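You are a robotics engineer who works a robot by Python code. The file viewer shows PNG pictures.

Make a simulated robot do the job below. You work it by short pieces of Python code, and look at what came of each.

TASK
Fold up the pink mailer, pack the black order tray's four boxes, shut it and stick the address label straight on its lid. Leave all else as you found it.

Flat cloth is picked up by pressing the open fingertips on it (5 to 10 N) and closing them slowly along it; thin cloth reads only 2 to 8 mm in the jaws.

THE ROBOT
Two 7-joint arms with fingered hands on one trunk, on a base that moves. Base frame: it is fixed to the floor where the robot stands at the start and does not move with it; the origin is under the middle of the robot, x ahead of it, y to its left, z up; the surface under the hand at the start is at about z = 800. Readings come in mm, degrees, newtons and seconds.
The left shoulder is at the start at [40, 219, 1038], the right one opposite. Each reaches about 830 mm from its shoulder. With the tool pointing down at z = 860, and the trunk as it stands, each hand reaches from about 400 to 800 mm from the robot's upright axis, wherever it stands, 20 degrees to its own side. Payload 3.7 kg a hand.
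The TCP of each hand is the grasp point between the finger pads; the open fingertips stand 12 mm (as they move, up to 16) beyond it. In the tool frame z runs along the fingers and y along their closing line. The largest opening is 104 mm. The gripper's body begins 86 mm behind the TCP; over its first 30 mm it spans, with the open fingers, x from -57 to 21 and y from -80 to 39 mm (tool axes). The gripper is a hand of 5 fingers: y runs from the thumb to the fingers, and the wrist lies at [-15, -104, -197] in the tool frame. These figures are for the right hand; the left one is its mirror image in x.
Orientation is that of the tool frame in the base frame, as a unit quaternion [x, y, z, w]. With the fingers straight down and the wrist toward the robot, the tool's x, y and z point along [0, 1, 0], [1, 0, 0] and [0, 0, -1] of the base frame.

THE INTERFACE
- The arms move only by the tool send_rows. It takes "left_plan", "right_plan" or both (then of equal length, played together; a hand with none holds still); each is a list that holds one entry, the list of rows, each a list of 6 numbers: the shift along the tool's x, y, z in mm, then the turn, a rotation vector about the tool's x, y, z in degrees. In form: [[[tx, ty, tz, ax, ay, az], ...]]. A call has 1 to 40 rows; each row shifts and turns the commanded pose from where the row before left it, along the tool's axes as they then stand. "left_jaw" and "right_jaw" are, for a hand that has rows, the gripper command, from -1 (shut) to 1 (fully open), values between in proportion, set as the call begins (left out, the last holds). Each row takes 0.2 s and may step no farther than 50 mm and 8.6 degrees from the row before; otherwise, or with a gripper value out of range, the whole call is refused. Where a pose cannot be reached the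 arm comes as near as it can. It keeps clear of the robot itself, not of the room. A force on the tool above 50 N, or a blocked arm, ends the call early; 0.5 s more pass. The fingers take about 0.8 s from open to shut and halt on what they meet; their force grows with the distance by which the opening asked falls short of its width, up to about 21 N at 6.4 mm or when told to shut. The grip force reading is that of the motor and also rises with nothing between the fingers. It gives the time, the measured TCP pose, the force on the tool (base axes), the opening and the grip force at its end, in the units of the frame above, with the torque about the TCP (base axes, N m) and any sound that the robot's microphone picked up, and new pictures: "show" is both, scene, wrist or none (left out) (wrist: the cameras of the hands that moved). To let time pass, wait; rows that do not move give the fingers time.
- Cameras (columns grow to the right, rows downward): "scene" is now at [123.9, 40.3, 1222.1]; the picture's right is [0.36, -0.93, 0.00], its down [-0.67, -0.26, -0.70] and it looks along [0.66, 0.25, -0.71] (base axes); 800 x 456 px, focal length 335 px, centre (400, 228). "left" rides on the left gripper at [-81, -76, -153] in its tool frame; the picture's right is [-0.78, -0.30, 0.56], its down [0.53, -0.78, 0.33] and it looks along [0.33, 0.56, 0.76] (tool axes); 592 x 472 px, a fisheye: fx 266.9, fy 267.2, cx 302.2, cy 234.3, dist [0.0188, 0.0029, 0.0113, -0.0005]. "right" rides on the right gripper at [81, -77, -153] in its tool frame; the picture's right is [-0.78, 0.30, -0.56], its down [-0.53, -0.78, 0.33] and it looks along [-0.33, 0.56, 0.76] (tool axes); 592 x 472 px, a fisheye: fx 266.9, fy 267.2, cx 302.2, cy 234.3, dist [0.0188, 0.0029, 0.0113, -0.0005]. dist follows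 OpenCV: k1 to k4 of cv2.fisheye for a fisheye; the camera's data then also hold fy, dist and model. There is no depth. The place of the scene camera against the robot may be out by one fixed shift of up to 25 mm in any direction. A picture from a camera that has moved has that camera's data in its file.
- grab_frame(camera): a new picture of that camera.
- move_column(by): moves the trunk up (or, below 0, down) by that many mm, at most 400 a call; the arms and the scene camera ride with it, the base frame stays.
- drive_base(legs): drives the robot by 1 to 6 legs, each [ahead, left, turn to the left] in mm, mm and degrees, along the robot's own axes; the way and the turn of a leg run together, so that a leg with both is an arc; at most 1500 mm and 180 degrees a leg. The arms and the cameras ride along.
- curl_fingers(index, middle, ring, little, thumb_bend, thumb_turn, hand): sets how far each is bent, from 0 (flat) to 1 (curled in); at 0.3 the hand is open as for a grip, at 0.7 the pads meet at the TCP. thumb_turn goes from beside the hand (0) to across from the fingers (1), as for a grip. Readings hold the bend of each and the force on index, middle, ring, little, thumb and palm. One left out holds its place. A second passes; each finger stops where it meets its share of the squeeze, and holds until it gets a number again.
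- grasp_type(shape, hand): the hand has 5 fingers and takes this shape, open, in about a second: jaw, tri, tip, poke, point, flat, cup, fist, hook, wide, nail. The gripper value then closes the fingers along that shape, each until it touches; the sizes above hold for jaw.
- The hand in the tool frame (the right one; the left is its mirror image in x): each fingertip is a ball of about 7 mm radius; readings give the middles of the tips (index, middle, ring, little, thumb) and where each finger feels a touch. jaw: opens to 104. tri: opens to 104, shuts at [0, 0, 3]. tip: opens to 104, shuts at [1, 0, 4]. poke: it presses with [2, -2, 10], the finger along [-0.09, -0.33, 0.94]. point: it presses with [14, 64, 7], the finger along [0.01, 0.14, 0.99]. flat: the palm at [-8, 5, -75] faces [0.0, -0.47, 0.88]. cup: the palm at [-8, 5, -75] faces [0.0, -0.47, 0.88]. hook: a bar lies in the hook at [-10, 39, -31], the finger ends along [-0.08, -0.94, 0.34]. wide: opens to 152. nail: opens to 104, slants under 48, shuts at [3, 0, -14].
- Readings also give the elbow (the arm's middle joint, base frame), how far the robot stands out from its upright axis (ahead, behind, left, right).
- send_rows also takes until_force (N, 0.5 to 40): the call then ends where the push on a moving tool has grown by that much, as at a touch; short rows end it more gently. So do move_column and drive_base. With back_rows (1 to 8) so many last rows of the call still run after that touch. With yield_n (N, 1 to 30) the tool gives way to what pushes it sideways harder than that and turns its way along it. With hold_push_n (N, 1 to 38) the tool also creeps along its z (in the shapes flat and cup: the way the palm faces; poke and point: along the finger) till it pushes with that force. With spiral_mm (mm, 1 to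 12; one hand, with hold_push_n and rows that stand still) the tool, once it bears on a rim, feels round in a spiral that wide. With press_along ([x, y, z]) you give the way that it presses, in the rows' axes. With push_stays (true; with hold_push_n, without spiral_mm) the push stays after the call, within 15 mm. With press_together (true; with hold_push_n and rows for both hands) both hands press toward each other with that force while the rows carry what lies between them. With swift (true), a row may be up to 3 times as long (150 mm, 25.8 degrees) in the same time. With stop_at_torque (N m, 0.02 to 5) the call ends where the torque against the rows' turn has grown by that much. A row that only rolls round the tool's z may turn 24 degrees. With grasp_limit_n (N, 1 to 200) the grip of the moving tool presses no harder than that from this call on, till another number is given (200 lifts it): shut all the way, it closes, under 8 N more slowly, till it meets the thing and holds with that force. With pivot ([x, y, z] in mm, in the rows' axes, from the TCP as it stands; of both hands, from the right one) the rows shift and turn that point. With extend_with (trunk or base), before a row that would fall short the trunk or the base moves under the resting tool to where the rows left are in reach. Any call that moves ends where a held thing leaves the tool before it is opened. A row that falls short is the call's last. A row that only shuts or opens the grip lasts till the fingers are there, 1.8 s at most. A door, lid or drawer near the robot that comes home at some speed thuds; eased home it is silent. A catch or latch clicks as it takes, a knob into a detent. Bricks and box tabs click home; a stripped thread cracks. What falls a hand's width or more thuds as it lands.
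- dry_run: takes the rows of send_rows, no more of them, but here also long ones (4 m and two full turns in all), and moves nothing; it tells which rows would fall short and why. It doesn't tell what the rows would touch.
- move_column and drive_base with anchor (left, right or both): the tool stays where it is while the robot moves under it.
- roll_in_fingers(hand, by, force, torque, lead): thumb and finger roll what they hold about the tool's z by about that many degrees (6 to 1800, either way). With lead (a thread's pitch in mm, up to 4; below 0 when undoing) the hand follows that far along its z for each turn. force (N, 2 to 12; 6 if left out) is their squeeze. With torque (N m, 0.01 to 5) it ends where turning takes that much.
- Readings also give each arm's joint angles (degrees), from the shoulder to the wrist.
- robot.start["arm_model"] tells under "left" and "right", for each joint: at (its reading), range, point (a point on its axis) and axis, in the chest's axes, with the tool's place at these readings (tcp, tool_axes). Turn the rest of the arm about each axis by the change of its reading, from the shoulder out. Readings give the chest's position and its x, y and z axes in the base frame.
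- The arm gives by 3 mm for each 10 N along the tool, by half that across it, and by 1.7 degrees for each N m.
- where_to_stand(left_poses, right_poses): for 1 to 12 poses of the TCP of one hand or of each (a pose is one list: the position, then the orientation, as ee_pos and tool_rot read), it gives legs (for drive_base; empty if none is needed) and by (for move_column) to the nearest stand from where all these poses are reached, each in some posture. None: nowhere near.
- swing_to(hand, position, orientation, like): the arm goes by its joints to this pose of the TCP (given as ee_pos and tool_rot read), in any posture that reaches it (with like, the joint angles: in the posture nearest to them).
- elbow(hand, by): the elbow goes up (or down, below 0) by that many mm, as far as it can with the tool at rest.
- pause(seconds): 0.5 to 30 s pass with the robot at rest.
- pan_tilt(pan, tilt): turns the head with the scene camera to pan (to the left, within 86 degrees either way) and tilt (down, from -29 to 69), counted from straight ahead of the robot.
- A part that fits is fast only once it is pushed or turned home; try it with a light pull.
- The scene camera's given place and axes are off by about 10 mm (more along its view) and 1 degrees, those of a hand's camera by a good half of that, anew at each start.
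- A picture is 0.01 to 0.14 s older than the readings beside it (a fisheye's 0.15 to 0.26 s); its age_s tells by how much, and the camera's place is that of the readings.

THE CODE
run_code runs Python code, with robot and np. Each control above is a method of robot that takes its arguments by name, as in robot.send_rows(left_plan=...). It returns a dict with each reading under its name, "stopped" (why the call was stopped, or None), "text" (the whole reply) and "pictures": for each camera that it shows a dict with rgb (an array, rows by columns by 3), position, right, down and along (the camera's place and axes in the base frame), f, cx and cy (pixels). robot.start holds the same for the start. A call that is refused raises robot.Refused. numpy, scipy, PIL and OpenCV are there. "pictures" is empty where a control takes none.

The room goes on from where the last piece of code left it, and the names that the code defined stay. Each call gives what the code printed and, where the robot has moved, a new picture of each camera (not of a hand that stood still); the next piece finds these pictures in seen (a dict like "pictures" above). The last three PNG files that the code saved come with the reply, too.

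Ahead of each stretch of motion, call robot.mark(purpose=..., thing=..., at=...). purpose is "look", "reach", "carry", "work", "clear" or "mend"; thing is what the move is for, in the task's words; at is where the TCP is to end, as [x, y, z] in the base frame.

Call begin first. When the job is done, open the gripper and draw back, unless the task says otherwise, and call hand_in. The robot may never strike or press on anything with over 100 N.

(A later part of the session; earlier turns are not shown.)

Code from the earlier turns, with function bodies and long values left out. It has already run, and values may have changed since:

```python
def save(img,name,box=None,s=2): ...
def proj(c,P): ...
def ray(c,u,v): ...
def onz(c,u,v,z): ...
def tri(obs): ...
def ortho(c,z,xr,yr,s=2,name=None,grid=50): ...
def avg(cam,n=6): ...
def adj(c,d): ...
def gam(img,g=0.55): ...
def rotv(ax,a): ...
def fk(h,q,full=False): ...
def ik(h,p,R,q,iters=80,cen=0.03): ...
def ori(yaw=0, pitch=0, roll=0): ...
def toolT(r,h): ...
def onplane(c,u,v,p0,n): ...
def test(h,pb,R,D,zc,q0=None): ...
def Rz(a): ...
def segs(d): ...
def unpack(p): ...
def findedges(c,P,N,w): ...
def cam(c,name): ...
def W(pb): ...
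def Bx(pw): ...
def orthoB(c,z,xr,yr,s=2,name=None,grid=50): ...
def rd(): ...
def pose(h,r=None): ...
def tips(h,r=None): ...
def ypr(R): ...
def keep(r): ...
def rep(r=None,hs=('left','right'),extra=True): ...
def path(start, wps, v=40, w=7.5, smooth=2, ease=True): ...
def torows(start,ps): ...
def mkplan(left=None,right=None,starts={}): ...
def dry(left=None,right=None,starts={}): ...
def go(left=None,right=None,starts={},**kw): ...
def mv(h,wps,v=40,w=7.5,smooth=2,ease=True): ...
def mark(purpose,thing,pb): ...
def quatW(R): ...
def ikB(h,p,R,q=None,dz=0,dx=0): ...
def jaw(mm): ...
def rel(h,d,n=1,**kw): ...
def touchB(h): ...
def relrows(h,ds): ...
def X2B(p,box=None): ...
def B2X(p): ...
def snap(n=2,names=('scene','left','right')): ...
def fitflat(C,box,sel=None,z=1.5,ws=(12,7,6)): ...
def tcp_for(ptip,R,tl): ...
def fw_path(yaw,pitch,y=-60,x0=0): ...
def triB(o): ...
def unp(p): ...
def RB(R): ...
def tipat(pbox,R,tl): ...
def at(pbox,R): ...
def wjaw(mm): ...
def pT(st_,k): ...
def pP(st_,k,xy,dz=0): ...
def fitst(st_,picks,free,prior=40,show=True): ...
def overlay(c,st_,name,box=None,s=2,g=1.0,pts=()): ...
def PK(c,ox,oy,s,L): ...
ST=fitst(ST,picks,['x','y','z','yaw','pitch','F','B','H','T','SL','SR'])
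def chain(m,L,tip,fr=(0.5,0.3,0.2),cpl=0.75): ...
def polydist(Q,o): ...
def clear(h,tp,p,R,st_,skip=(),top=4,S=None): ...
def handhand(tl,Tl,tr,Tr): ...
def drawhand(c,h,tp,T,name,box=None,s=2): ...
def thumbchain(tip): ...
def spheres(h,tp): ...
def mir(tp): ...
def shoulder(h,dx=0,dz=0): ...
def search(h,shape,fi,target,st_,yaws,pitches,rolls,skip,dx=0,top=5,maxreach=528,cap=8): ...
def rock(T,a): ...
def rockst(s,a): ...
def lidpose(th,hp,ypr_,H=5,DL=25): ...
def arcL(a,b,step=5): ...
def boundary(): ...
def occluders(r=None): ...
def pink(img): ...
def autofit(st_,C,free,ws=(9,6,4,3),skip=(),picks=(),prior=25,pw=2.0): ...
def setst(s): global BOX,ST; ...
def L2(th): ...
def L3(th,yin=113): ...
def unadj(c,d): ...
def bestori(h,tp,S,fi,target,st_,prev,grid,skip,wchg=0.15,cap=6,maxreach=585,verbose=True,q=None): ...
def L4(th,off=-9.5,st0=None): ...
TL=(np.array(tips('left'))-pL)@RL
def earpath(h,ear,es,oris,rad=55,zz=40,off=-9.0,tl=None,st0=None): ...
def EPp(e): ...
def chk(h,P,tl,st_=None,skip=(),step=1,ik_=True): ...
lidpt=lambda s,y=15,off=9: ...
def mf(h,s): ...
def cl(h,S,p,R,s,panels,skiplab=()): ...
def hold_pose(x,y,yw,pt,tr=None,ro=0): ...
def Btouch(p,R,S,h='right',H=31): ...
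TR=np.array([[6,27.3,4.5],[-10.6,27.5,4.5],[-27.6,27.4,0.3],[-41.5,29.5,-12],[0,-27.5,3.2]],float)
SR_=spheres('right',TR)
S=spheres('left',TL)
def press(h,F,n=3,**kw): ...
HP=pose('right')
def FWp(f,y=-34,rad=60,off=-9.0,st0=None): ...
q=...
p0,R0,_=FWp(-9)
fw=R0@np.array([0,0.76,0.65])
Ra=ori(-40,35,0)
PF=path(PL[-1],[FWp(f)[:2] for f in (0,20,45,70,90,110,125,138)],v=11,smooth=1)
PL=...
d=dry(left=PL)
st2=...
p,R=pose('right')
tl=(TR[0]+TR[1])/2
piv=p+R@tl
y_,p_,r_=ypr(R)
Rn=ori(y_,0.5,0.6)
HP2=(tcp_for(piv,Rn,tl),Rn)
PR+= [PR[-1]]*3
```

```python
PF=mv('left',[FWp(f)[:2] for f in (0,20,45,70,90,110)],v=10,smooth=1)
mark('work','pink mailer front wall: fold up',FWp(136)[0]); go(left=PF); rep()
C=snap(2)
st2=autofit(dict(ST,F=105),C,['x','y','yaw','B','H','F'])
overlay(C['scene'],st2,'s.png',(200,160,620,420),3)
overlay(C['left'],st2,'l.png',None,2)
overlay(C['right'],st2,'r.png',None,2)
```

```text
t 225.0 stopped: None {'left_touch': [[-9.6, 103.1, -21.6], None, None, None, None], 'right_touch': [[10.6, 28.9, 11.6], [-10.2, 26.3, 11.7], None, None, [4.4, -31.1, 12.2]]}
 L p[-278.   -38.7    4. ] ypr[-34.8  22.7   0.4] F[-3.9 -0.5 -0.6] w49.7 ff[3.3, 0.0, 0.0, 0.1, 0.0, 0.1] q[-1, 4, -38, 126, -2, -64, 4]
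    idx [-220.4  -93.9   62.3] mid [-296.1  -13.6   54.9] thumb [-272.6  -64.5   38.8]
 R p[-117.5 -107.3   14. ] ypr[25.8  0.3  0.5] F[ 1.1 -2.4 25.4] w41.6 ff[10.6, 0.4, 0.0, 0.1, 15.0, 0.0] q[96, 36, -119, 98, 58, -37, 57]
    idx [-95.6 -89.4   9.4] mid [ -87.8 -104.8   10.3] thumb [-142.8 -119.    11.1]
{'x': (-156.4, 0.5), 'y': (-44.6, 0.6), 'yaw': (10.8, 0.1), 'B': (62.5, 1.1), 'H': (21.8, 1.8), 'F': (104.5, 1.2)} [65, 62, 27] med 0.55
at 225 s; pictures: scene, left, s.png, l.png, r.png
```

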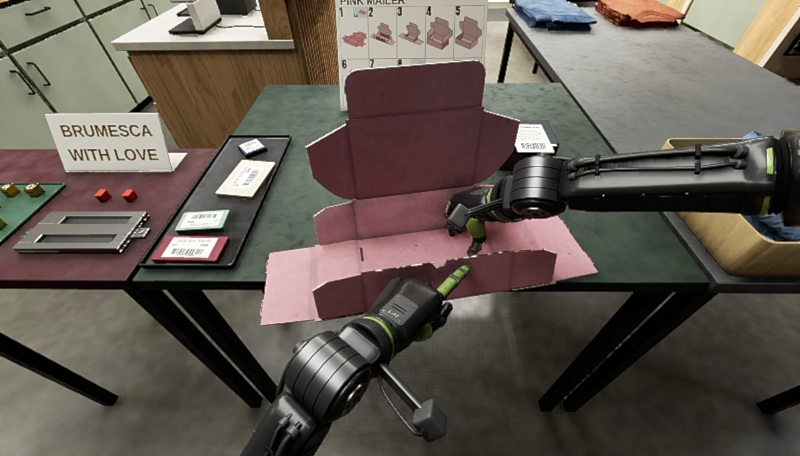

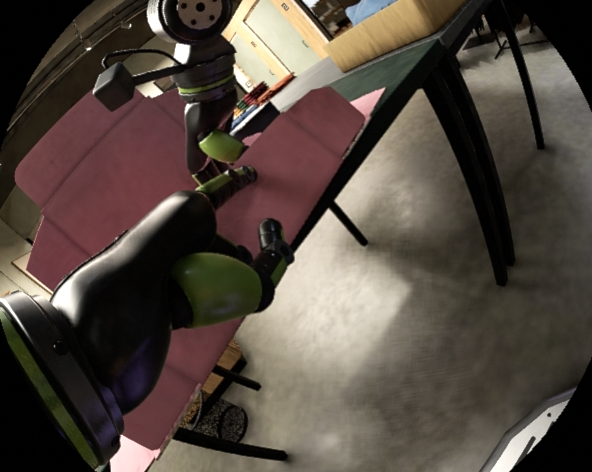

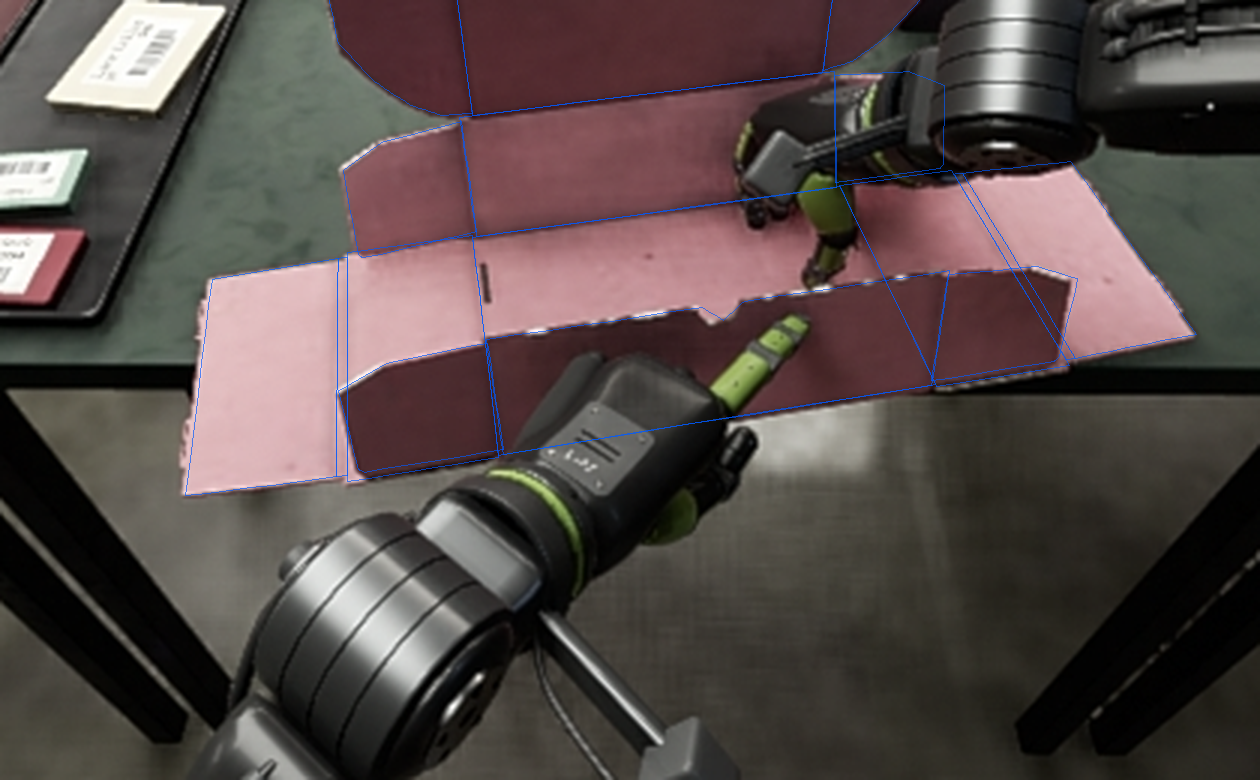

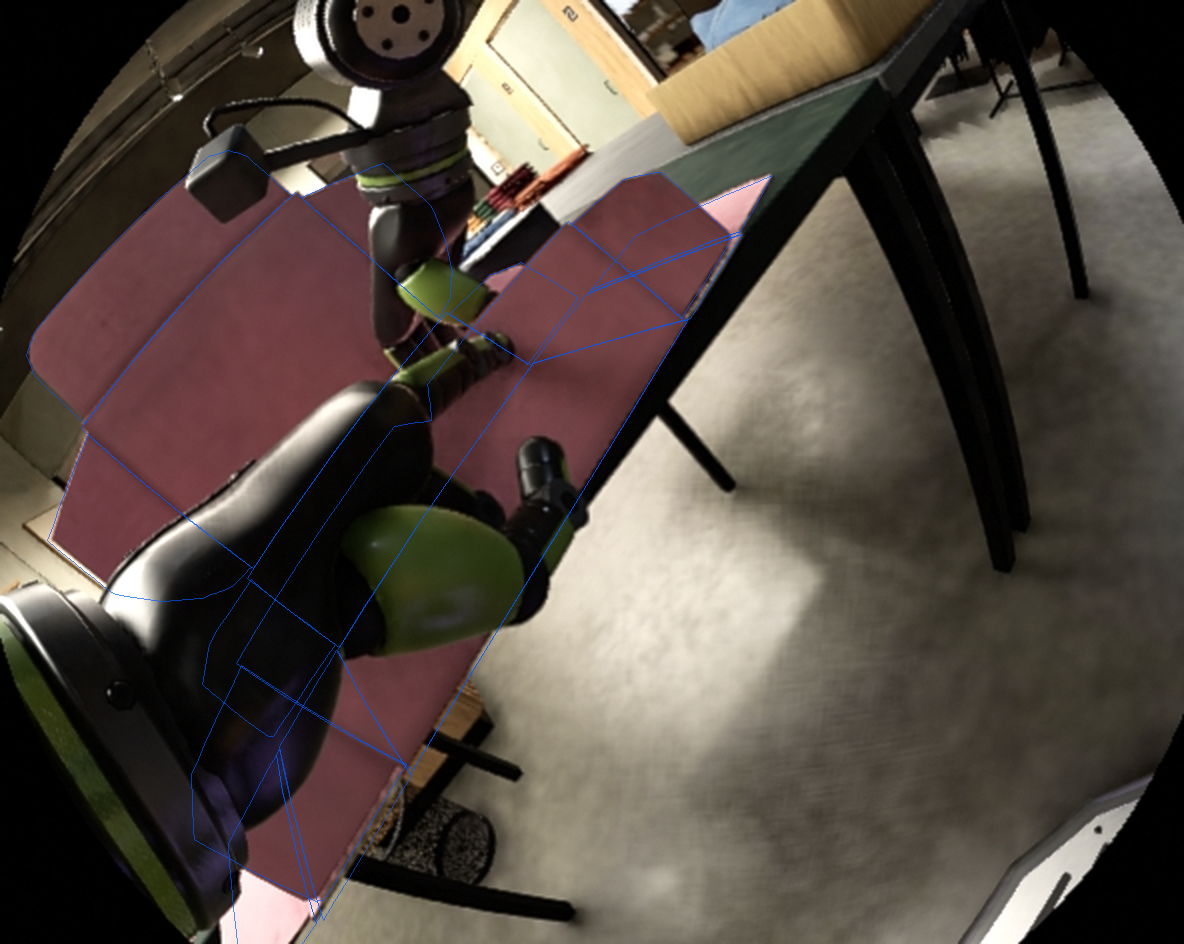

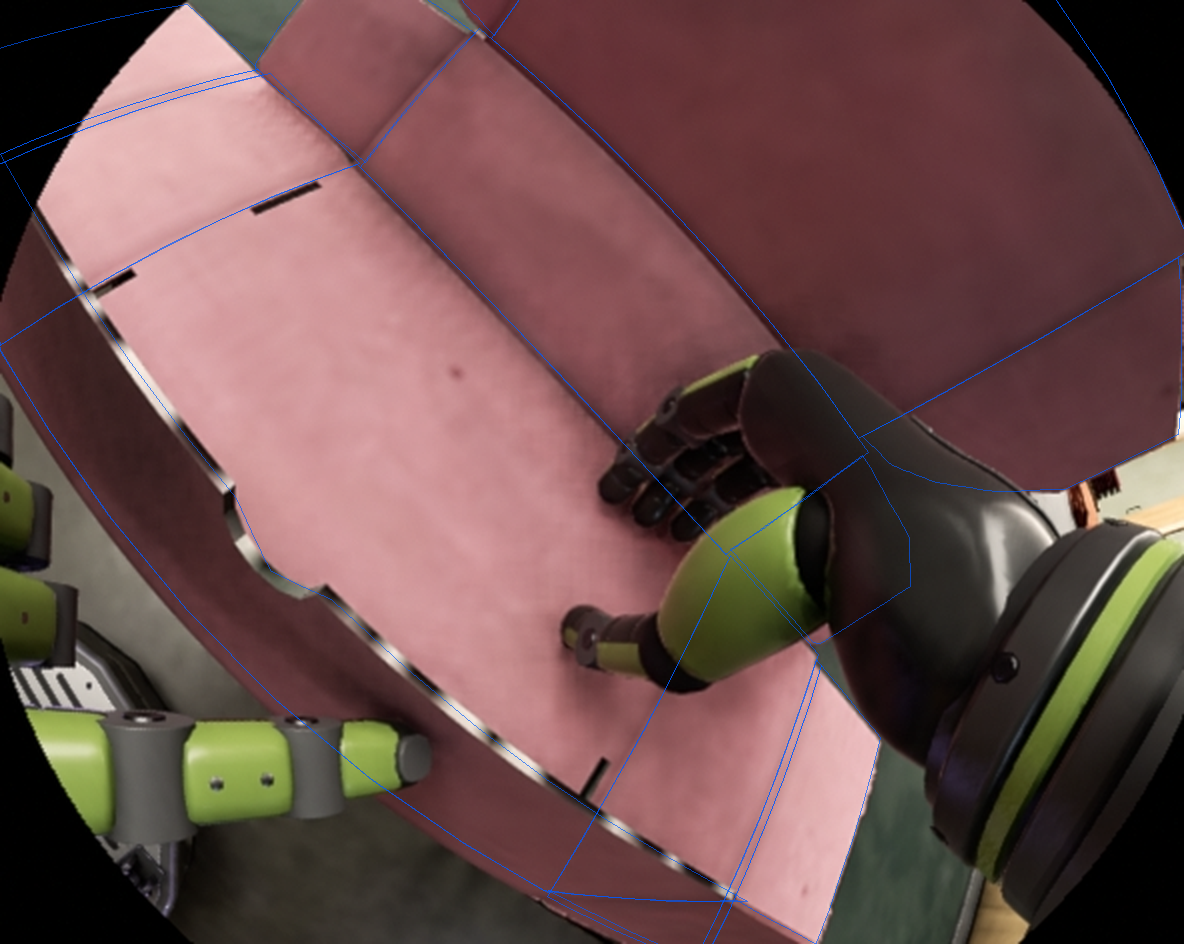

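```python
setst(dict(st2,B=60,H=25))
PF=mv('left',[FWp(f)[:2] for f in (122,133,142)],v=8,smooth=1)
go(left=PF); rep()
for s in (3,6,10): print(mf('left',s))
C=snap(2)
st2=autofit(dict(ST,F=136),C,['x','y','yaw','B','H','F','EFL','EFR'])
overlay(C['scene'],st2,'s.png',(200,160,620,420),3)
overlay(C['right'],st2,'r.png',None,2); rep()
```

```text
t 226.5 stopped: None {'left_touch': [[-8.3, 101.8, -25.6], None, None, None, None], 'right_touch': [[10.1, 27.3, 12.9], [-9.0, 26.1, 11.5], None, None, [4.3, -30.5, 12.4]]}
 L p[-256.5  -30.5    1.3] ypr[-31.4  14.6  -0.1] F[-4.8 -1.1  2.4] w54.0 ff[5.5, 0.0, 0.0, 0.1, 0.1, 0.0] q[11, 6, -41, 122, 1, -76, 14]
    idx [-185.8  -84.7   53.9] mid [-269.5  -10.1   55.7] thumb [-245.4  -58.2   33.2]
 R p[-117.9 -107.4   14.5] ypr[25.9 -0.2  0.4] F[ 3.5 -1.7 26.8] w38.3 ff[0.5, 5.9, 0.0, 0.0, 20.5, 0.0] q[96, 36, -119, 98, 59, -37, 56]
    idx [-96.1 -90.3   9.8] mid [ -88.3 -104.8   10.6] thumb [-142.  -119.1   12. ]
(array([-3.8, -1.1,  3.7]), [4.2, 0.0, 0.0, 0.0, 0.0, 0.1])
(array([-3.3, -1. ,  2.8]), [4.4, 0.0, 0.0, 0.1, 0.1, 0.0])
(array([-2.9, -1.1,  4.7]), [5.5, 0.0, 0.1, 0.0, 0.1, 0.0])
{'x': (-156.8, 0.3), 'y': (-44.1, 0.5), 'yaw': (10.7, 0.1), 'B': (61.8, 0.9), 'H': (23.3, 1.5), 'F': (133.3, 1.2), 'EFL': (0.0, 25.0), 'EFR': (-4.6, 1.6)} [64, 43, 29] med 0.52
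t 245.5 stopped: None {'left_mean force': [-2.98, -0.73, 4.7], 'left_touch': [[-10.4, 98.3, -20.8], None, None, None, None], 'right_mean force': [1.16, -2.53, 26.82], 'right_touch': [[8.9, 29.1, 11.6], [-9.8, 25.6, 11.2], None, None, [4.0, -30.8, 11.7]]}
 L p[-255.1  -29.9    1.8] ypr[-31.1  15.   -0.1] F[-2.7 -1.3  3.8] w51.3 ff[5.5, 0.0, 0.1, 0.0, 0.1, 0.0] q[11, 6, -41, 122, 1, -75, 14]
    idx [-187.1  -85.2   50.9] mid [-268.5   -9.3   56.1] thumb [-244.   -57.4   33.8]
 R p[-117.9 -106.8   16.2] ypr[25.8 -0.   0.4] F[ 0.8 -2.6 26.4] w39.9 ff[5.7, 3.2, 0.1, 0.1, 17.9, 0.1] q[96, 36, -119, 98, 58, -37, 57]
    idx [-96.6 -90.   12.7] mid [ -88.7 -104.6   12.3] thumb [-143.5 -119.2   13.6]
at 245 s; pictures: scene, left, s.png, r.png
```

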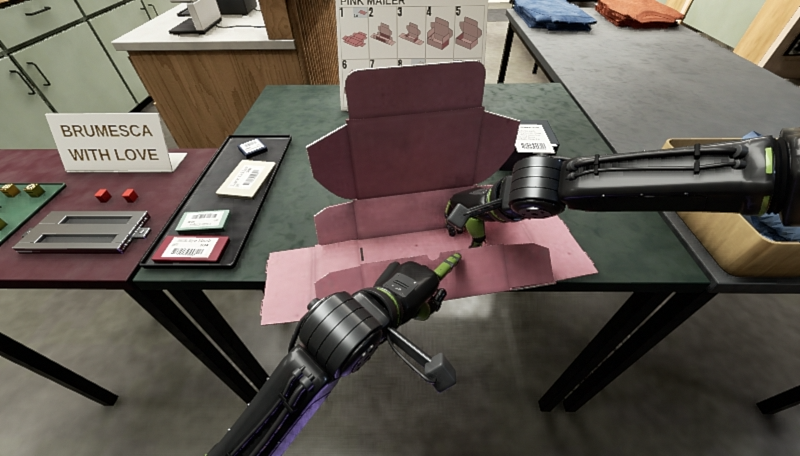

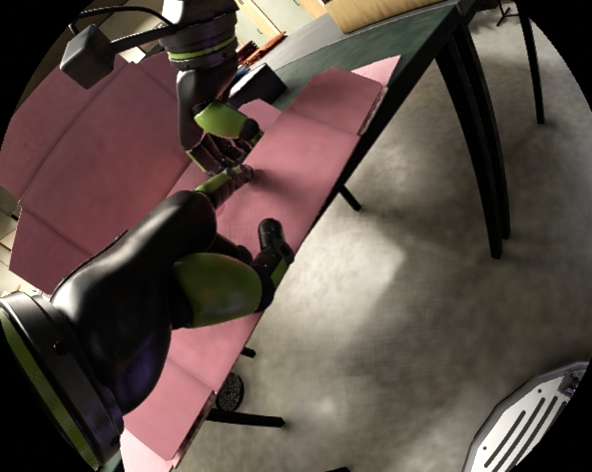

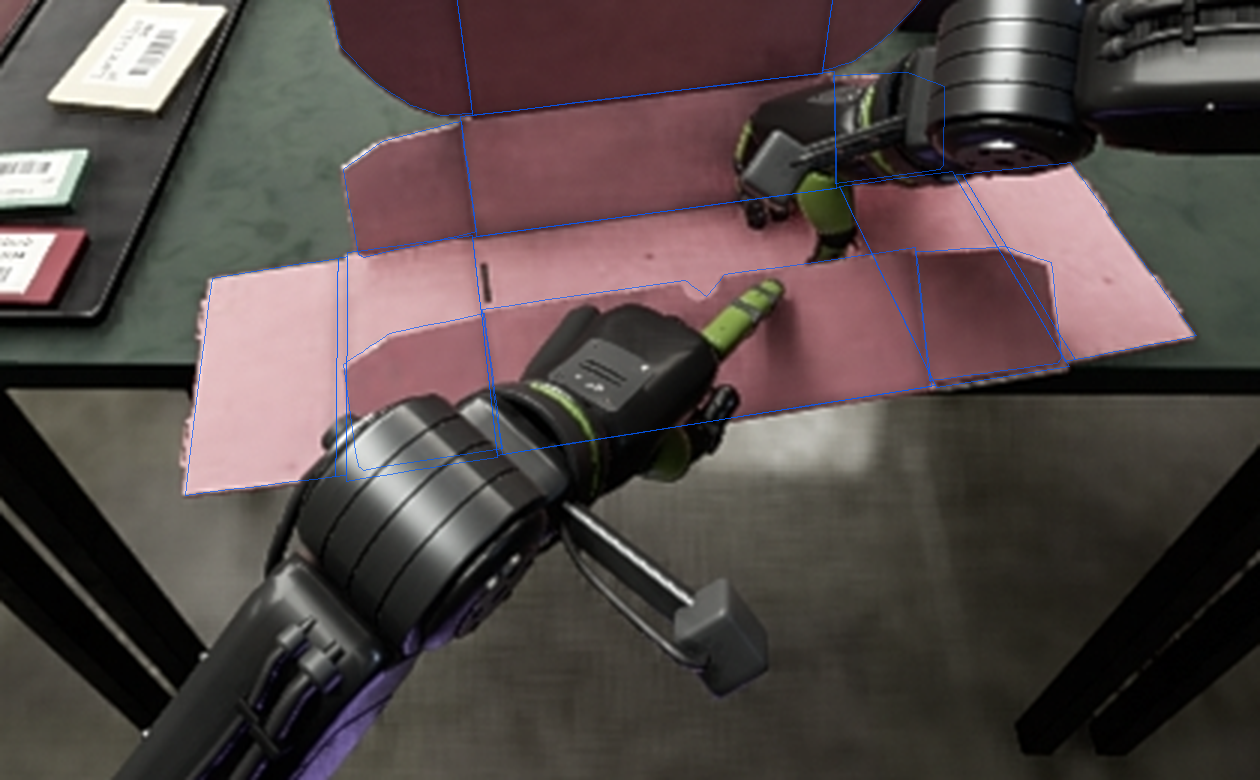

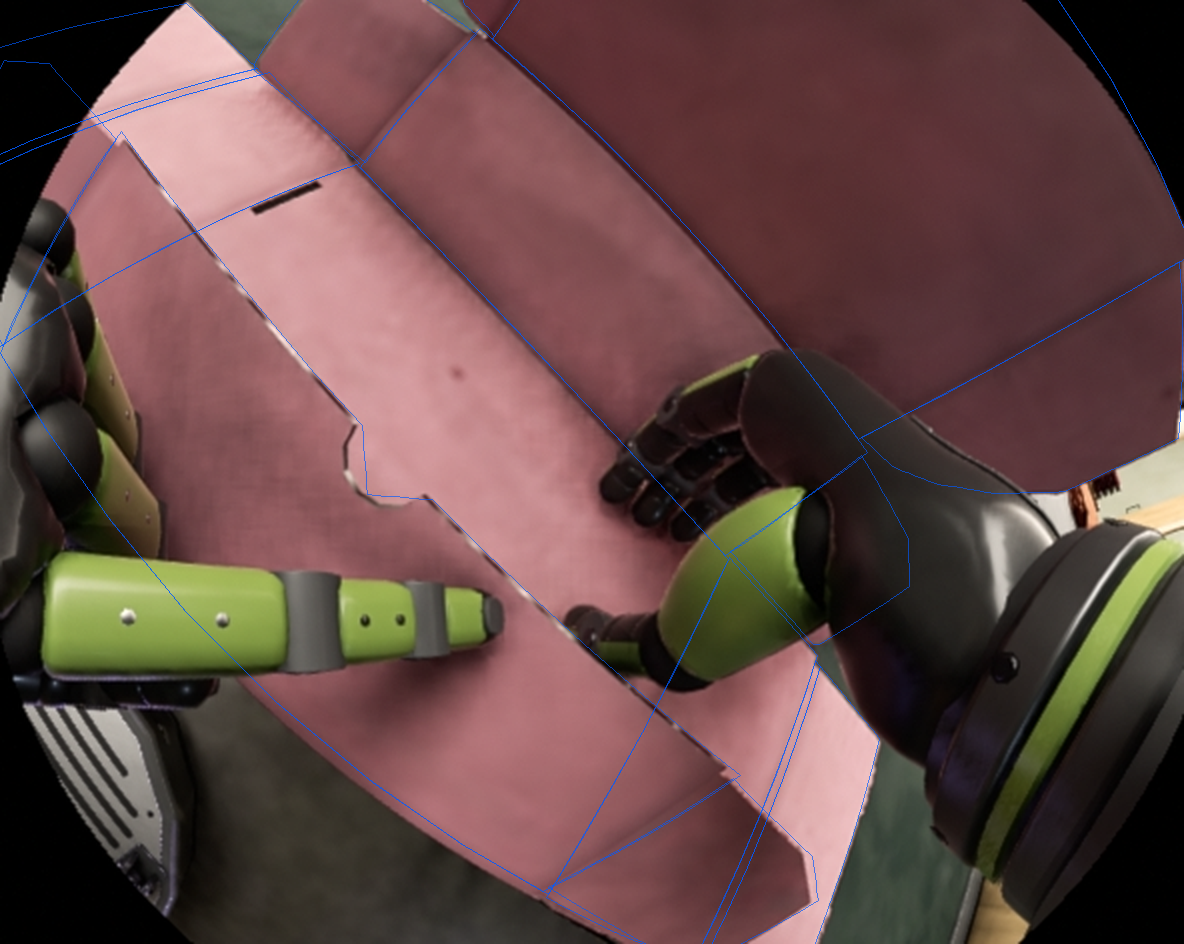

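```python
setst(dict(st2,B=60,H=25,EFR=0))
p,R=pose('left'); d=FWp(149)[0]-FWp(142)[0]; print(d)
go(left=[(p+d*0.5,R),(p+d,R)]); print(mf('left',10))
C=snap(1); st2=autofit(dict(ST,F=138),C,['F','EFR'])
PF=mv('left',[FWp(f)[:2] for f in (125,105,85,62)],v=16,smooth=1)
mark('clear','pink mailer front wall',PF[-1][0]); go(left=PF); rep(hs=('left',))
for s in (1,4):
    print(mf('left',s)); C=snap(1); st2=autofit(dict(ST,F=72),C,['F','EFL','EFR','B','H'])
overlay(C['scene'],st2,'s.png',(200,160,620,420),3)
overlay(C['right'],st2,'r.png',None,2)
overlay(C['left'],st2,'l.png',None,2)
```

```text
[ 5.   0.9 -5.4]
(array([-3.3, -1.7,  6.2]), [5.5, 0.0, 0.1, 0.0, 0.0, 0.0])
{'F': (142.3, 1.2), 'EFR': (-11.6, 1.2)} [63, 49, 27] med 0.6
t 258.0 stopped: None {'right_touch': [[9.3, 29.4, 12.5], [-11.2, 23.7, 12.2], None, None, [3.9, -32.0, 12.2]]}
 L p[-306.5  -48.2  -29.6] ypr[-38.6  34.2  -0.5] F[-0.6 -0.6 -0.2] w51.8 ff[0.0, 0.0, 0.0, 0.0, 0.1, 0.1] q[-4, 19, -48, 123, -12, -38, 23]
    idx [-262.5  -98.3   46. ] mid [-329.9  -15.4   14.3] thumb [-308.2  -69.3    8.6]
(array([ 0.2, -0. , -0.1]), [0.1, 0.0, 0.0, 0.1, 0.1, 0.0])
{'F': (83.7, 0.1), 'EFL': (0.0, 25.0), 'EFR': (0.0, 25.0), 'B': (62.9, 1.0), 'H': (21.9, 1.6)} [76, 57, 29] med 0.47
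(array([0.2, 0. , 0.1]), [0.0, 0.0, 0.1, 0.0, 0.1, 0.0])
{'F': (82.7, 0.1), 'EFL': (0.0, 25.0), 'EFR': (0.0, 25.0), 'B': (62.7, 1.0), 'H': (22.1, 1.6)} [77, 55, 33] med 0.45
at 263 s; pictures: scene, left, s.png, r.png, l.png
```

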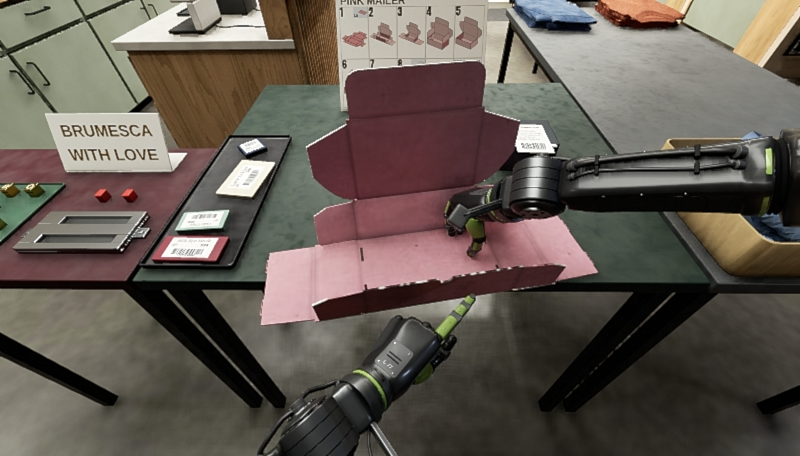

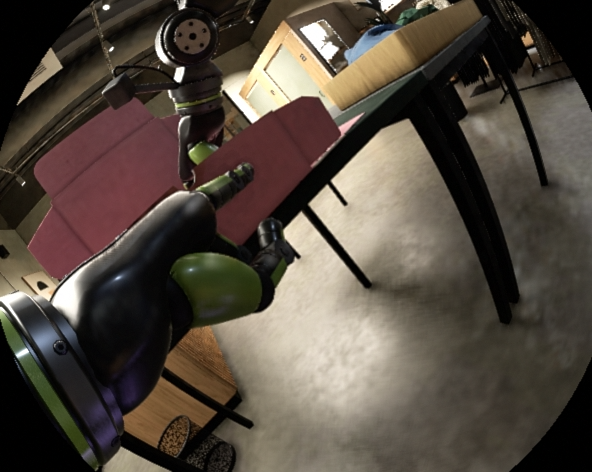

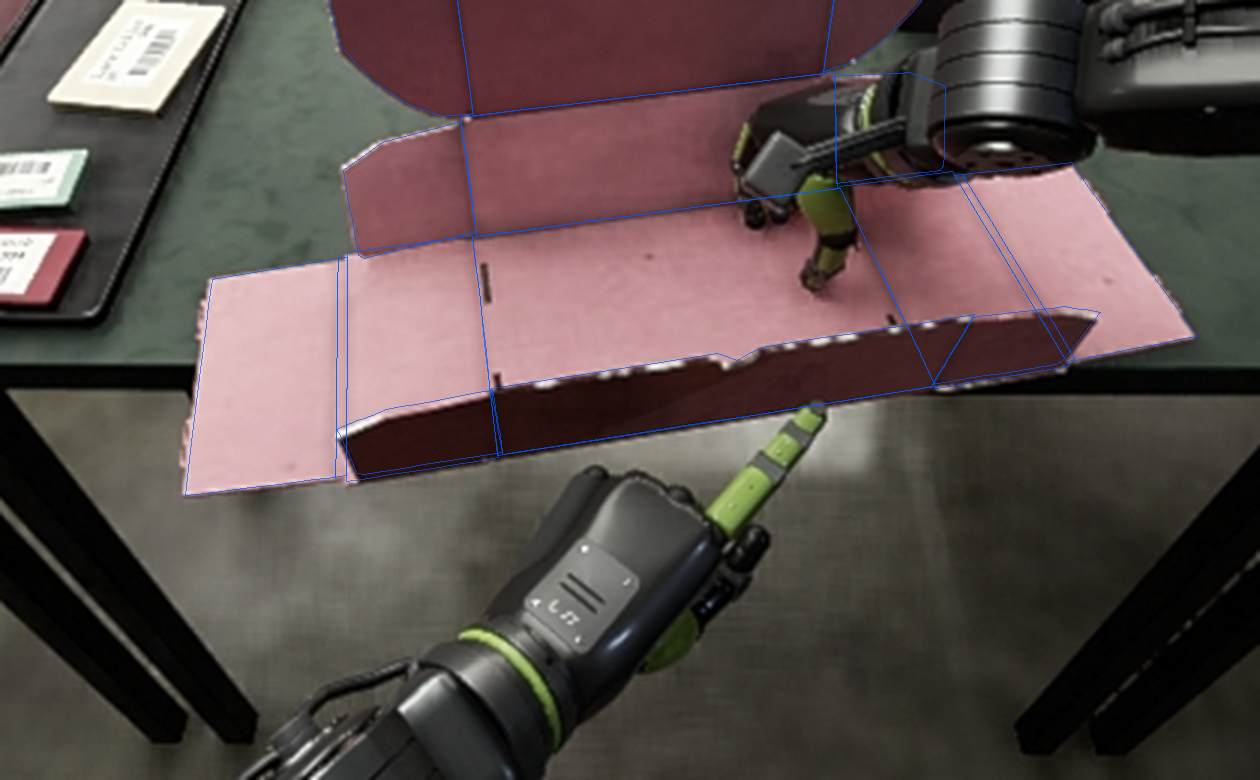

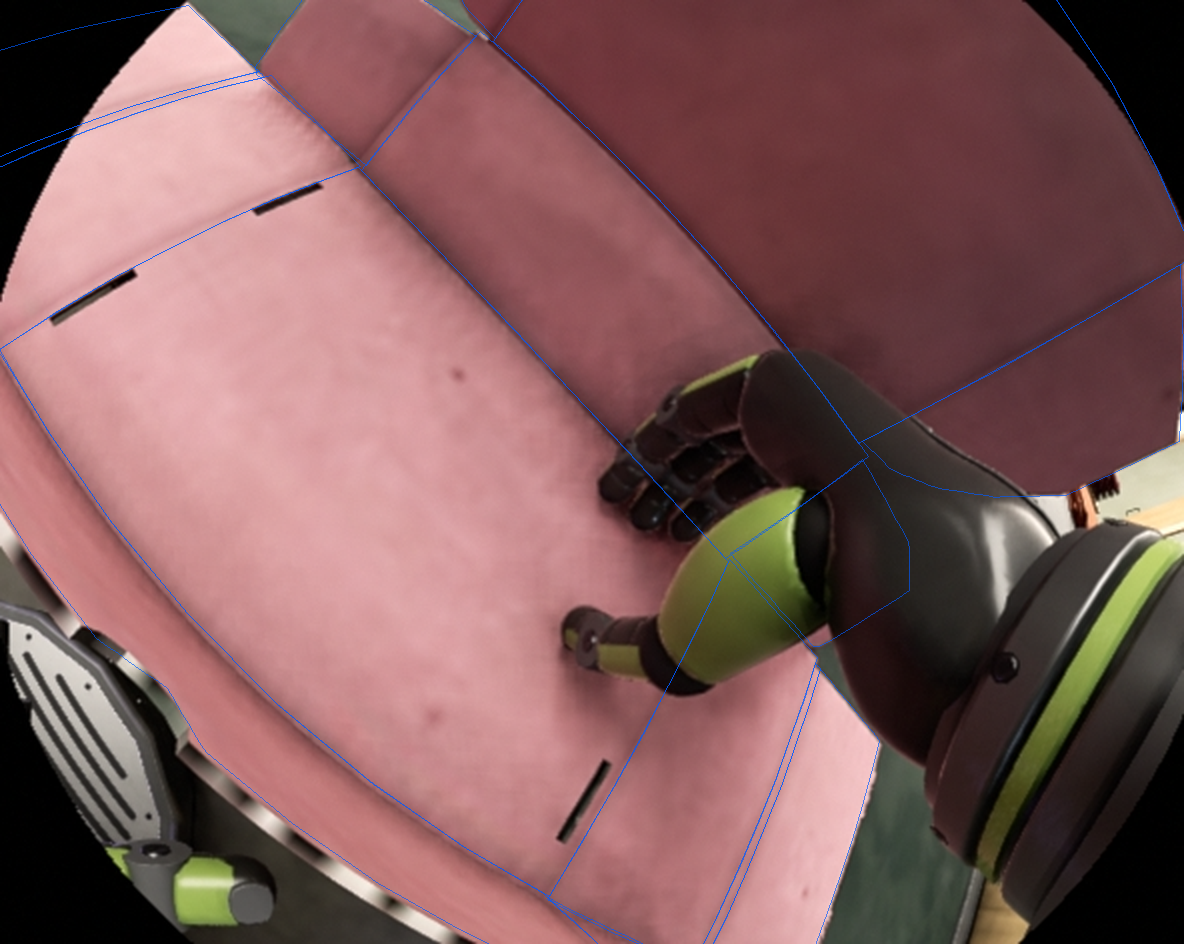

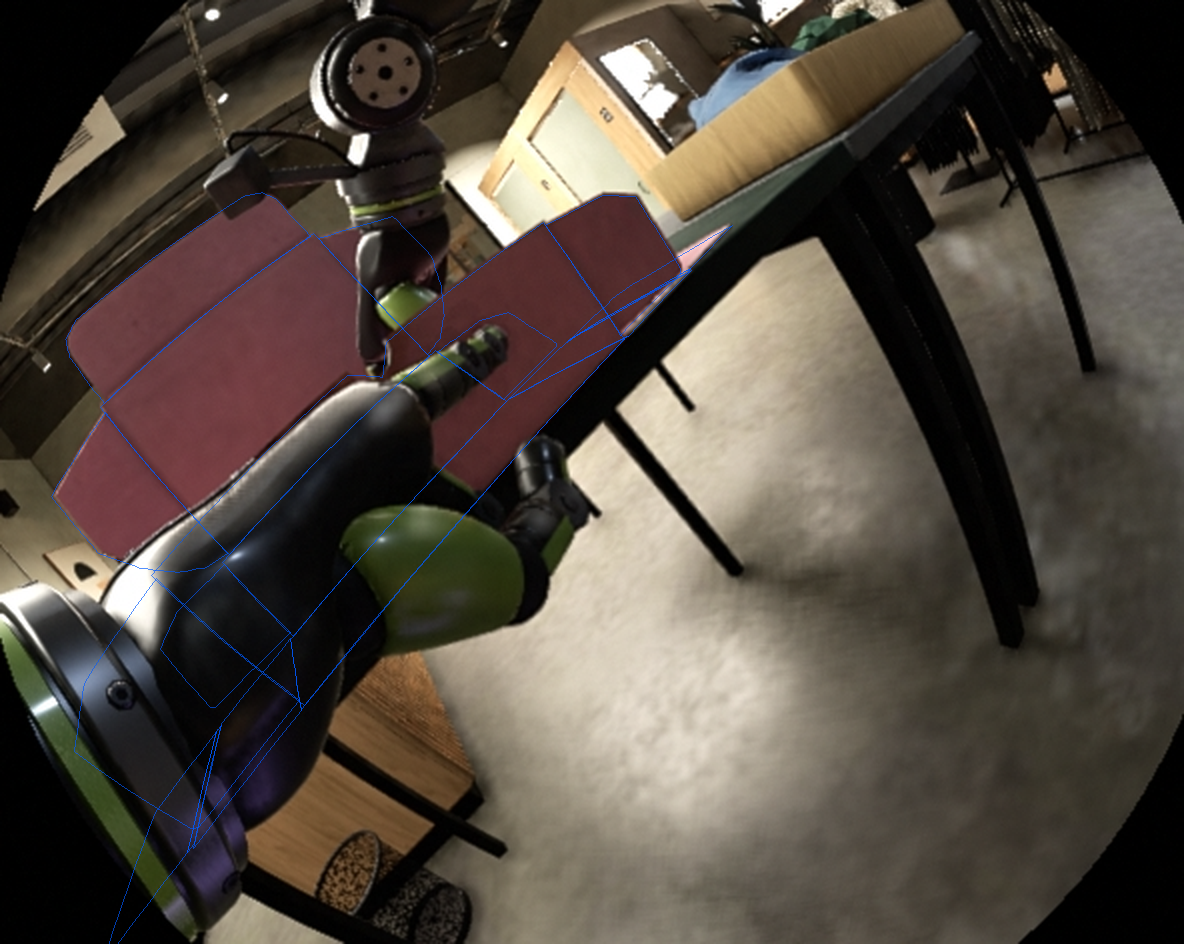

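```python
setst(dict(st2,F=83,B=61,H=25,EFL=0,EFR=0))
def EF(e,st0=None,h='left',ear='EFL',tl=None):
    sg=1 if h=='left' else -1
    return earpath(h,ear,[e],[(sg*np.interp(e,[0,60,142],[-62,-72,-86]),np.interp(e,[0,40,142],[10,0,-4]),0)],rad=60,zz=np.interp(e,[0,60,142],[19,21,24]),tl=TL[0] if tl is None else tl,st0=st0)[0]
q=None
for e in (-10,0,20,45,70,95,120,142):
    p,R,s=EF(e); q,t=ikB('left',p,R,q); print(e,p.round(0),clear('left',TL,p,R,s,[('EFL',['i3'])],3,S),handhand(TL,(p,R),TR,HP2)[0],t[:58])
p0,R0,_=EF(-14)
Ra=ori(-50,24,0)
PL=mv('left',[(tcp_for(X2B((-128,70,38)),Ra,TL[0]),Ra),(p0+[-8,-6,4],R0),(p0,R0)],v=36,smooth=1.5)
chk('left',PL,TL); dry(left=PL);
```

```text
-10 [-337.  190.  -22.] [(1.7, 'EFL', 'i2'), (18.8, 'SL', 'i3'), (23.1, 'IL', 'r1')] 217.8 e   0 a  0 mar  11 q[ 13.  75. -48. 133.  51. -30.   6.] e
0 [-327.  194.  -21.] [(3.9, 'EFL', 'i2'), (13.3, 'SL', 'i3'), (15.4, 'IL', 'r1')] 218.1 e   0 a  0 mar  13 q[ 15.  75. -48. 131.  55. -30.   3.] e
20 [-304.  203.  -10.] [(6.4, 'EFL', 'i2'), (13.7, 'IL', 'm1'), (14.0, 'SL', 'i3')] 215.2 e   0 a  0 mar  17 q[ 25.  72. -49. 127.  68. -41.  -7.] e
45 [-274.  202.    2.] [(8.4, 'EFL', 'i2'), (16.3, 'IL', 't2'), (17.7, 'SL', 'i3')] 205.3 e   0 a  0 mar  24 q[ 36.  64. -51. 120.  75. -54. -14.] e
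70 [-247.  189.    7.] [(9.9, 'EFL', 'i2'), (19.5, 'IL', 't2'), (20.7, 'SL', 'i3')] 190.6 e   0 a  0 mar  30 q[ 43.  58. -54. 114.  78. -59. -19.] e
95 [-229.  168.   10.] [(10.2, 'EFL', 'i2'), (22.5, 'SL', 'i3'), (22.5, 'base', 'i3')] 172.4 e   0 a  0 mar  35 q[ 49.  53. -58. 109.  80. -62. -22.] e
120 [-221.  143.   12.] [(9.0, 'EFL', 'i2'), (22.9, 'base', 'i3'), (24.2, 'table', 'i3')] 152.5 e   0 a  0 mar  38 q[ 54.  48. -62. 106.  81. -64. -24.] e
142 [-223.  123.   13.] [(7.1, 'EFL', 'i2'), (22.2, 'base', 'i3'), (25.1, 'table', 'i3')] 135.8 e   0 a  0 mar  39 q[ 57.  45. -66. 105.  81. -65. -25.] e
0 [-311.  -31.  -29.] [(21.2, 'F', 'i3'), (39.2, 'EFL', 'palm')] e   0 a  0 mar  19 q[ -0.  25. -50. 125.  -9. -38.  27.] e
1 [-320.    3.  -27.] [(23.9, 'F', 'palm'), (24.2, 'EFL', 'palm')] e   0 a  0 mar  15 q[  3.  35. -51. 129.  -1. -39.  28.] e
2 [-328.   36.  -25.] [(21.4, 'EFL', 'palm'), (28.9, 'F', 'palm')] e   0 a  0 mar  12 q[  6.  45. -52. 132.   7. -36.  27.] e
3 [-336.   71.  -24.] [(18.6, 'EFL', 'palm'), (33.6, 'F', 'i3')] e   0 a  0 mar  10 q[  9.  54. -53. 134.  15. -33.  26.] e
4 [-340.  105.  -22.] [(14.5, 'EFL', 'palm'), (30.5, 'F', 'i3')] e   0 a  0 mar   9 q[ 12.  62. -53. 135.  23. -32.  25.] e
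5 [-344.  140.  -21.] [(27.0, 'EFL', 'i3'), (29.4, 'F', 'i3')] e   0 a  0 mar   8 q[ 15.  69. -54. 136.  32. -31.  21.] e
6 [-346.  174.  -20.] [(22.7, 'EFL', 'i3'), (31.5, 'SL', 'i3')] e   0 a  0 mar   9 q[ 18.  75. -55. 135.  42. -29.  15.] e
7 [-340.  188.  -23.] [(14.6, 'EFL', 'i3'), (21.6, 'SL', 'i3')] e   0 a  0 mar  11 q[ 19.  76. -54. 133.  48. -28.  10.] e
dry: every row is in reach
left fingertips at the last pose, as now bent (base frame): [[218.0, 425.0, 818.0], [181.0, 529.0, 833.0], [192.0, 540.0, 836.0], [201.0, 547.0, 841.0], [179.0, 478.0, 808.0]]
at 263 s; pictures: scene
```

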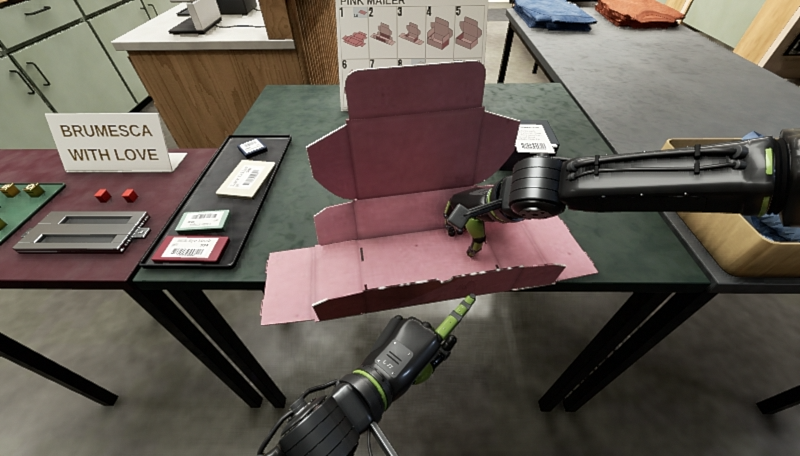

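```python
mark('reach','pink mailer front left ear',PL[-1][0]); go(left=PL)
P2=mv('left',[EF(e)[:2] for e in (0,18,36,55)],v=11,smooth=1)
mark('work','pink mailer front left ear: fold in',EF(142)[0]); go(left=P2); rep(hs=('left',))
C=snap(2); st2=autofit(dict(ST,EFL=45),C,['x','y','yaw','F','EFL'])
overlay(C['scene'],st2,'s.png',(150,160,570,420),3)
overlay(C['left'],st2,'l.png',None,2)
```

```text
t 268.3 stopped: None {'left_touch': [[-2.8, 110.5, -33.9], None, None, None, None], 'right_touch': [[9.9, 28.7, 12.2], [-10.2, 25.3, 11.9], None, None, [3.5, -31.9, 12.0]]}
 L p[-259.8  197.4    3.3] ypr[-61.   -0.6  -0.1] F[-0.3 -0.1 -0.7] w57.6 ff[0.6, 0.0, 0.0, 0.1, 0.0, 0.0] q[39, 62, -52, 117, 76, -57, -16]
    idx [-216.5  104.4   35.3] mid [-253.7  208.4   61.5] thumb [-260.2  161.2   27.8]
{'x': (-157.2, 0.3), 'y': (-49.4, 0.3), 'yaw': (10.0, 0.1), 'F': (83.5, 0.3), 'EFL': (45.0, 25.0)} [45, 80, 26] med 0.53
at 268 s; pictures: scene, left, s.png, l.png
```

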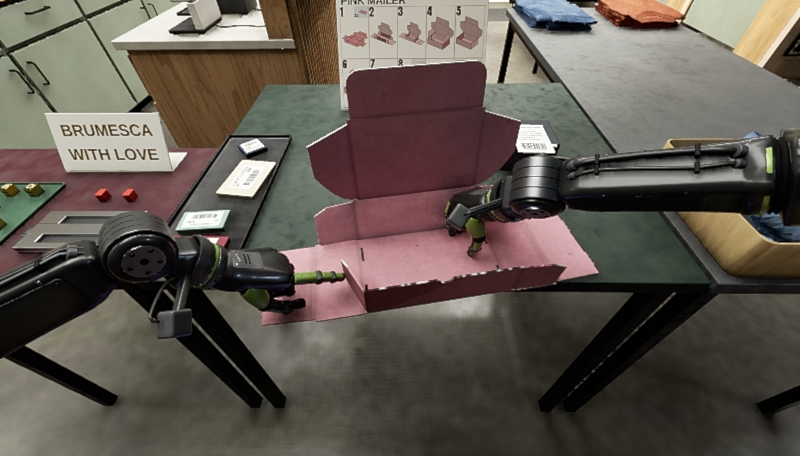

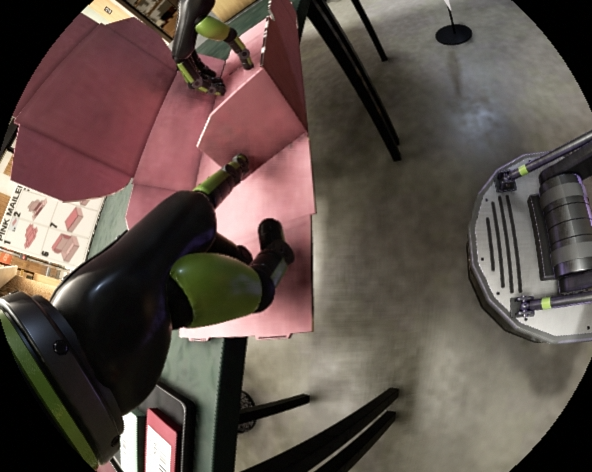

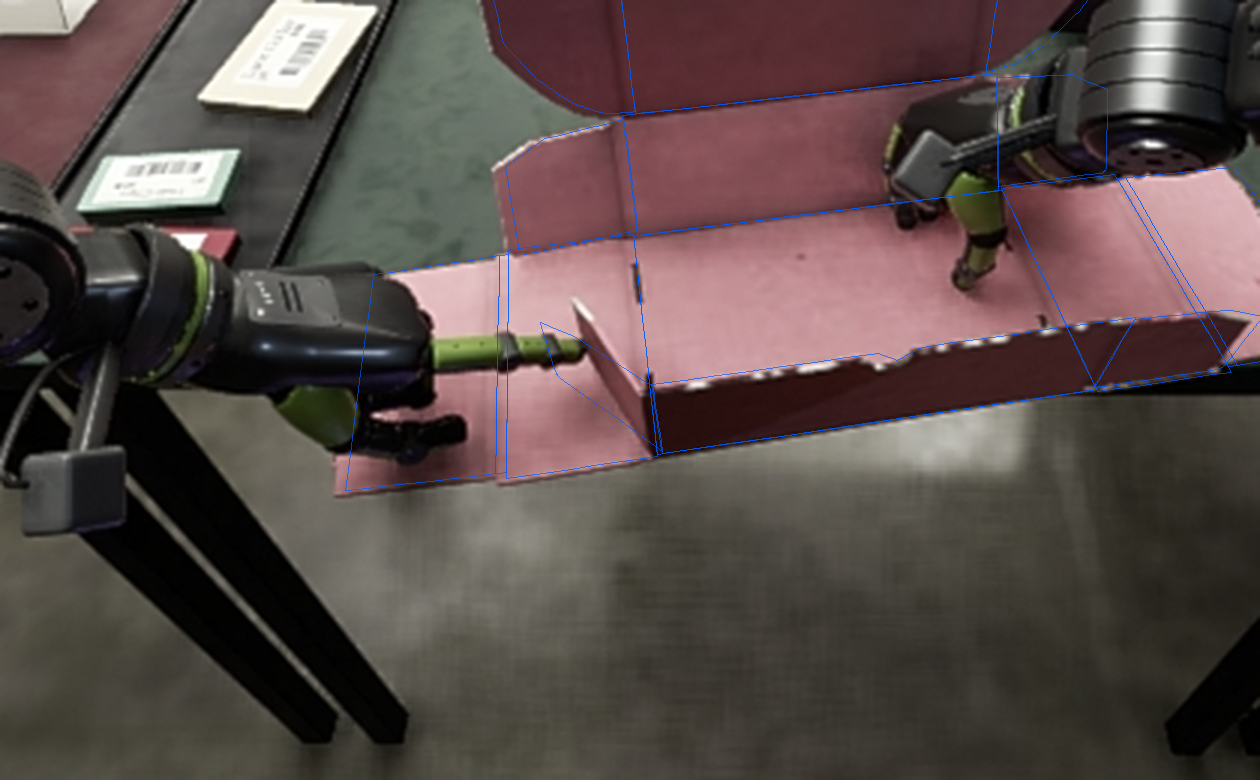

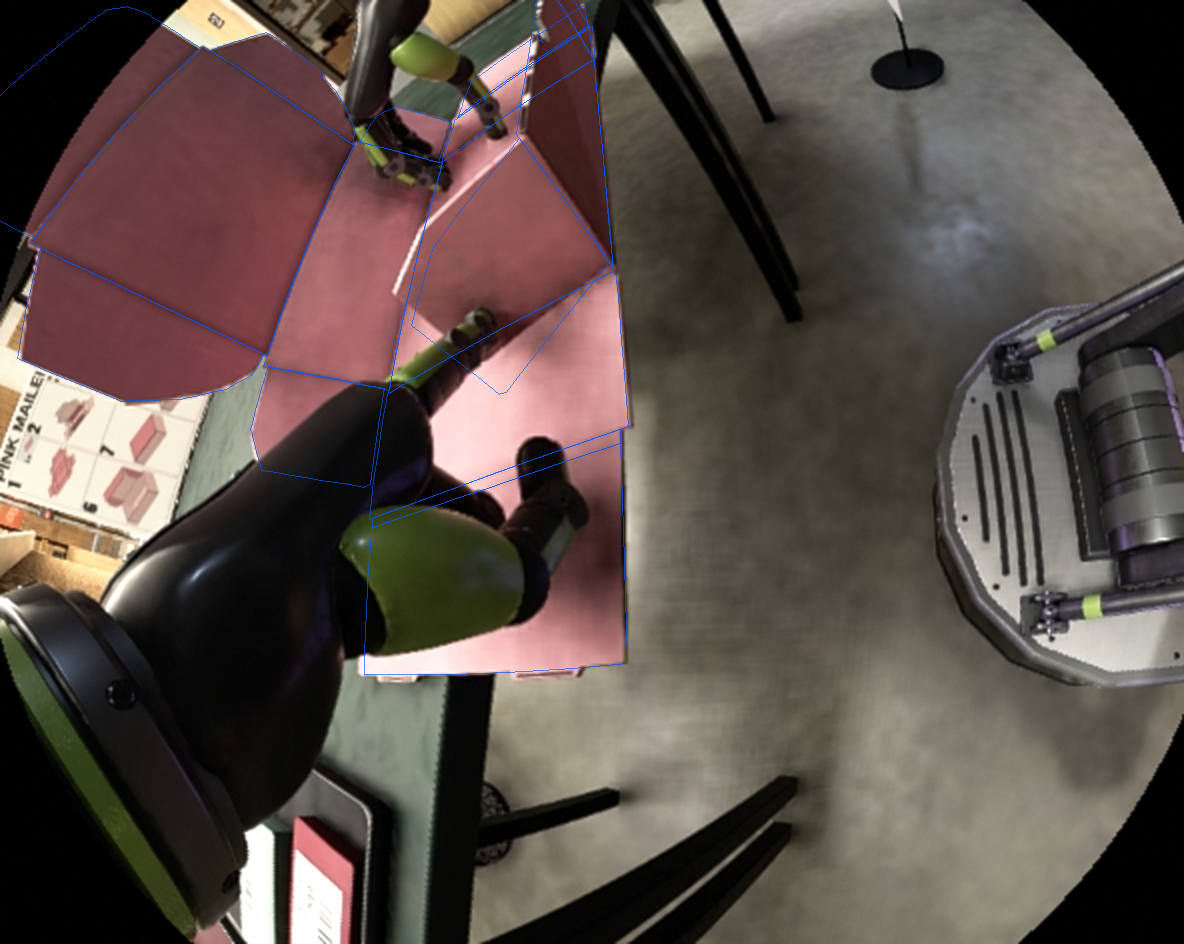

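```python
print(rd()['left_fingertips'],rd()['left_bend'])
P2=mv('left',[EF(e)[:2] for e in (75,95,115,132,144)],v=11,smooth=1)
go(left=P2); rep(hs=('left',)); print(mf('left',12)); print(rd()['left_fingertips'])
C=snap(2); st2=autofit(dict(ST,EFL=142),C,['F','EFL'])
overlay(C['scene'],st2,'s.png',(150,160,570,420),3)
overlay(C['left'],st2,'l.png',None,2)
overlay(C['right'],st2,'r.png',(0,0,400,300),3)
```

```text
[[-7.3, 102.0, -33.1], [10.6, -7.3, -58.2], [25.0, -9.4, -62.3], [37.1, -10.8, -66.7], [-17.9, 31.2, -24.8]] [0.0, 1.0, 1.0, 1.0, 1.0, 0.87]
t 271.5 stopped: None {'left_touch': [[-19.7, 105.9, -31.5], None, None, None, None], 'right_touch': [[9.2, 29.2, 12.4], [-8.7, 26.2, 11.7], None, None, [4.1, -32.4, 12.1]]}
 L p[-222.6  122.8   14.1] ypr[-74.5  -4.4  -0.1] F[0.4 0.6 0.8] w56.1 ff[0.6, 0.0, 0.0, 0.0, 0.1, 0.0] q[52, 43, -58, 106, 78, -70, -24]
    idx [-208.7   18.8   38.4] mid [-213.1  128.4   72.7] thumb [-231.    86.2   36.4]
(array([ 2.8, -1.7,  1.3]), [6.2, 0.1, 0.0, 0.1, 0.0, 0.0])
[[-8.7, 95.2, -23.0], [10.6, -7.3, -58.2], [25.0, -9.4, -62.3], [37.1, -10.8, -66.7], [-17.9, 31.2, -24.8]]
{'F': (83.0, 25.0), 'EFL': (142.0, 25.0)} [45, 63, 28] med 0.9
at 284 s; pictures: scene, left, s.png, l.png, r.png
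```

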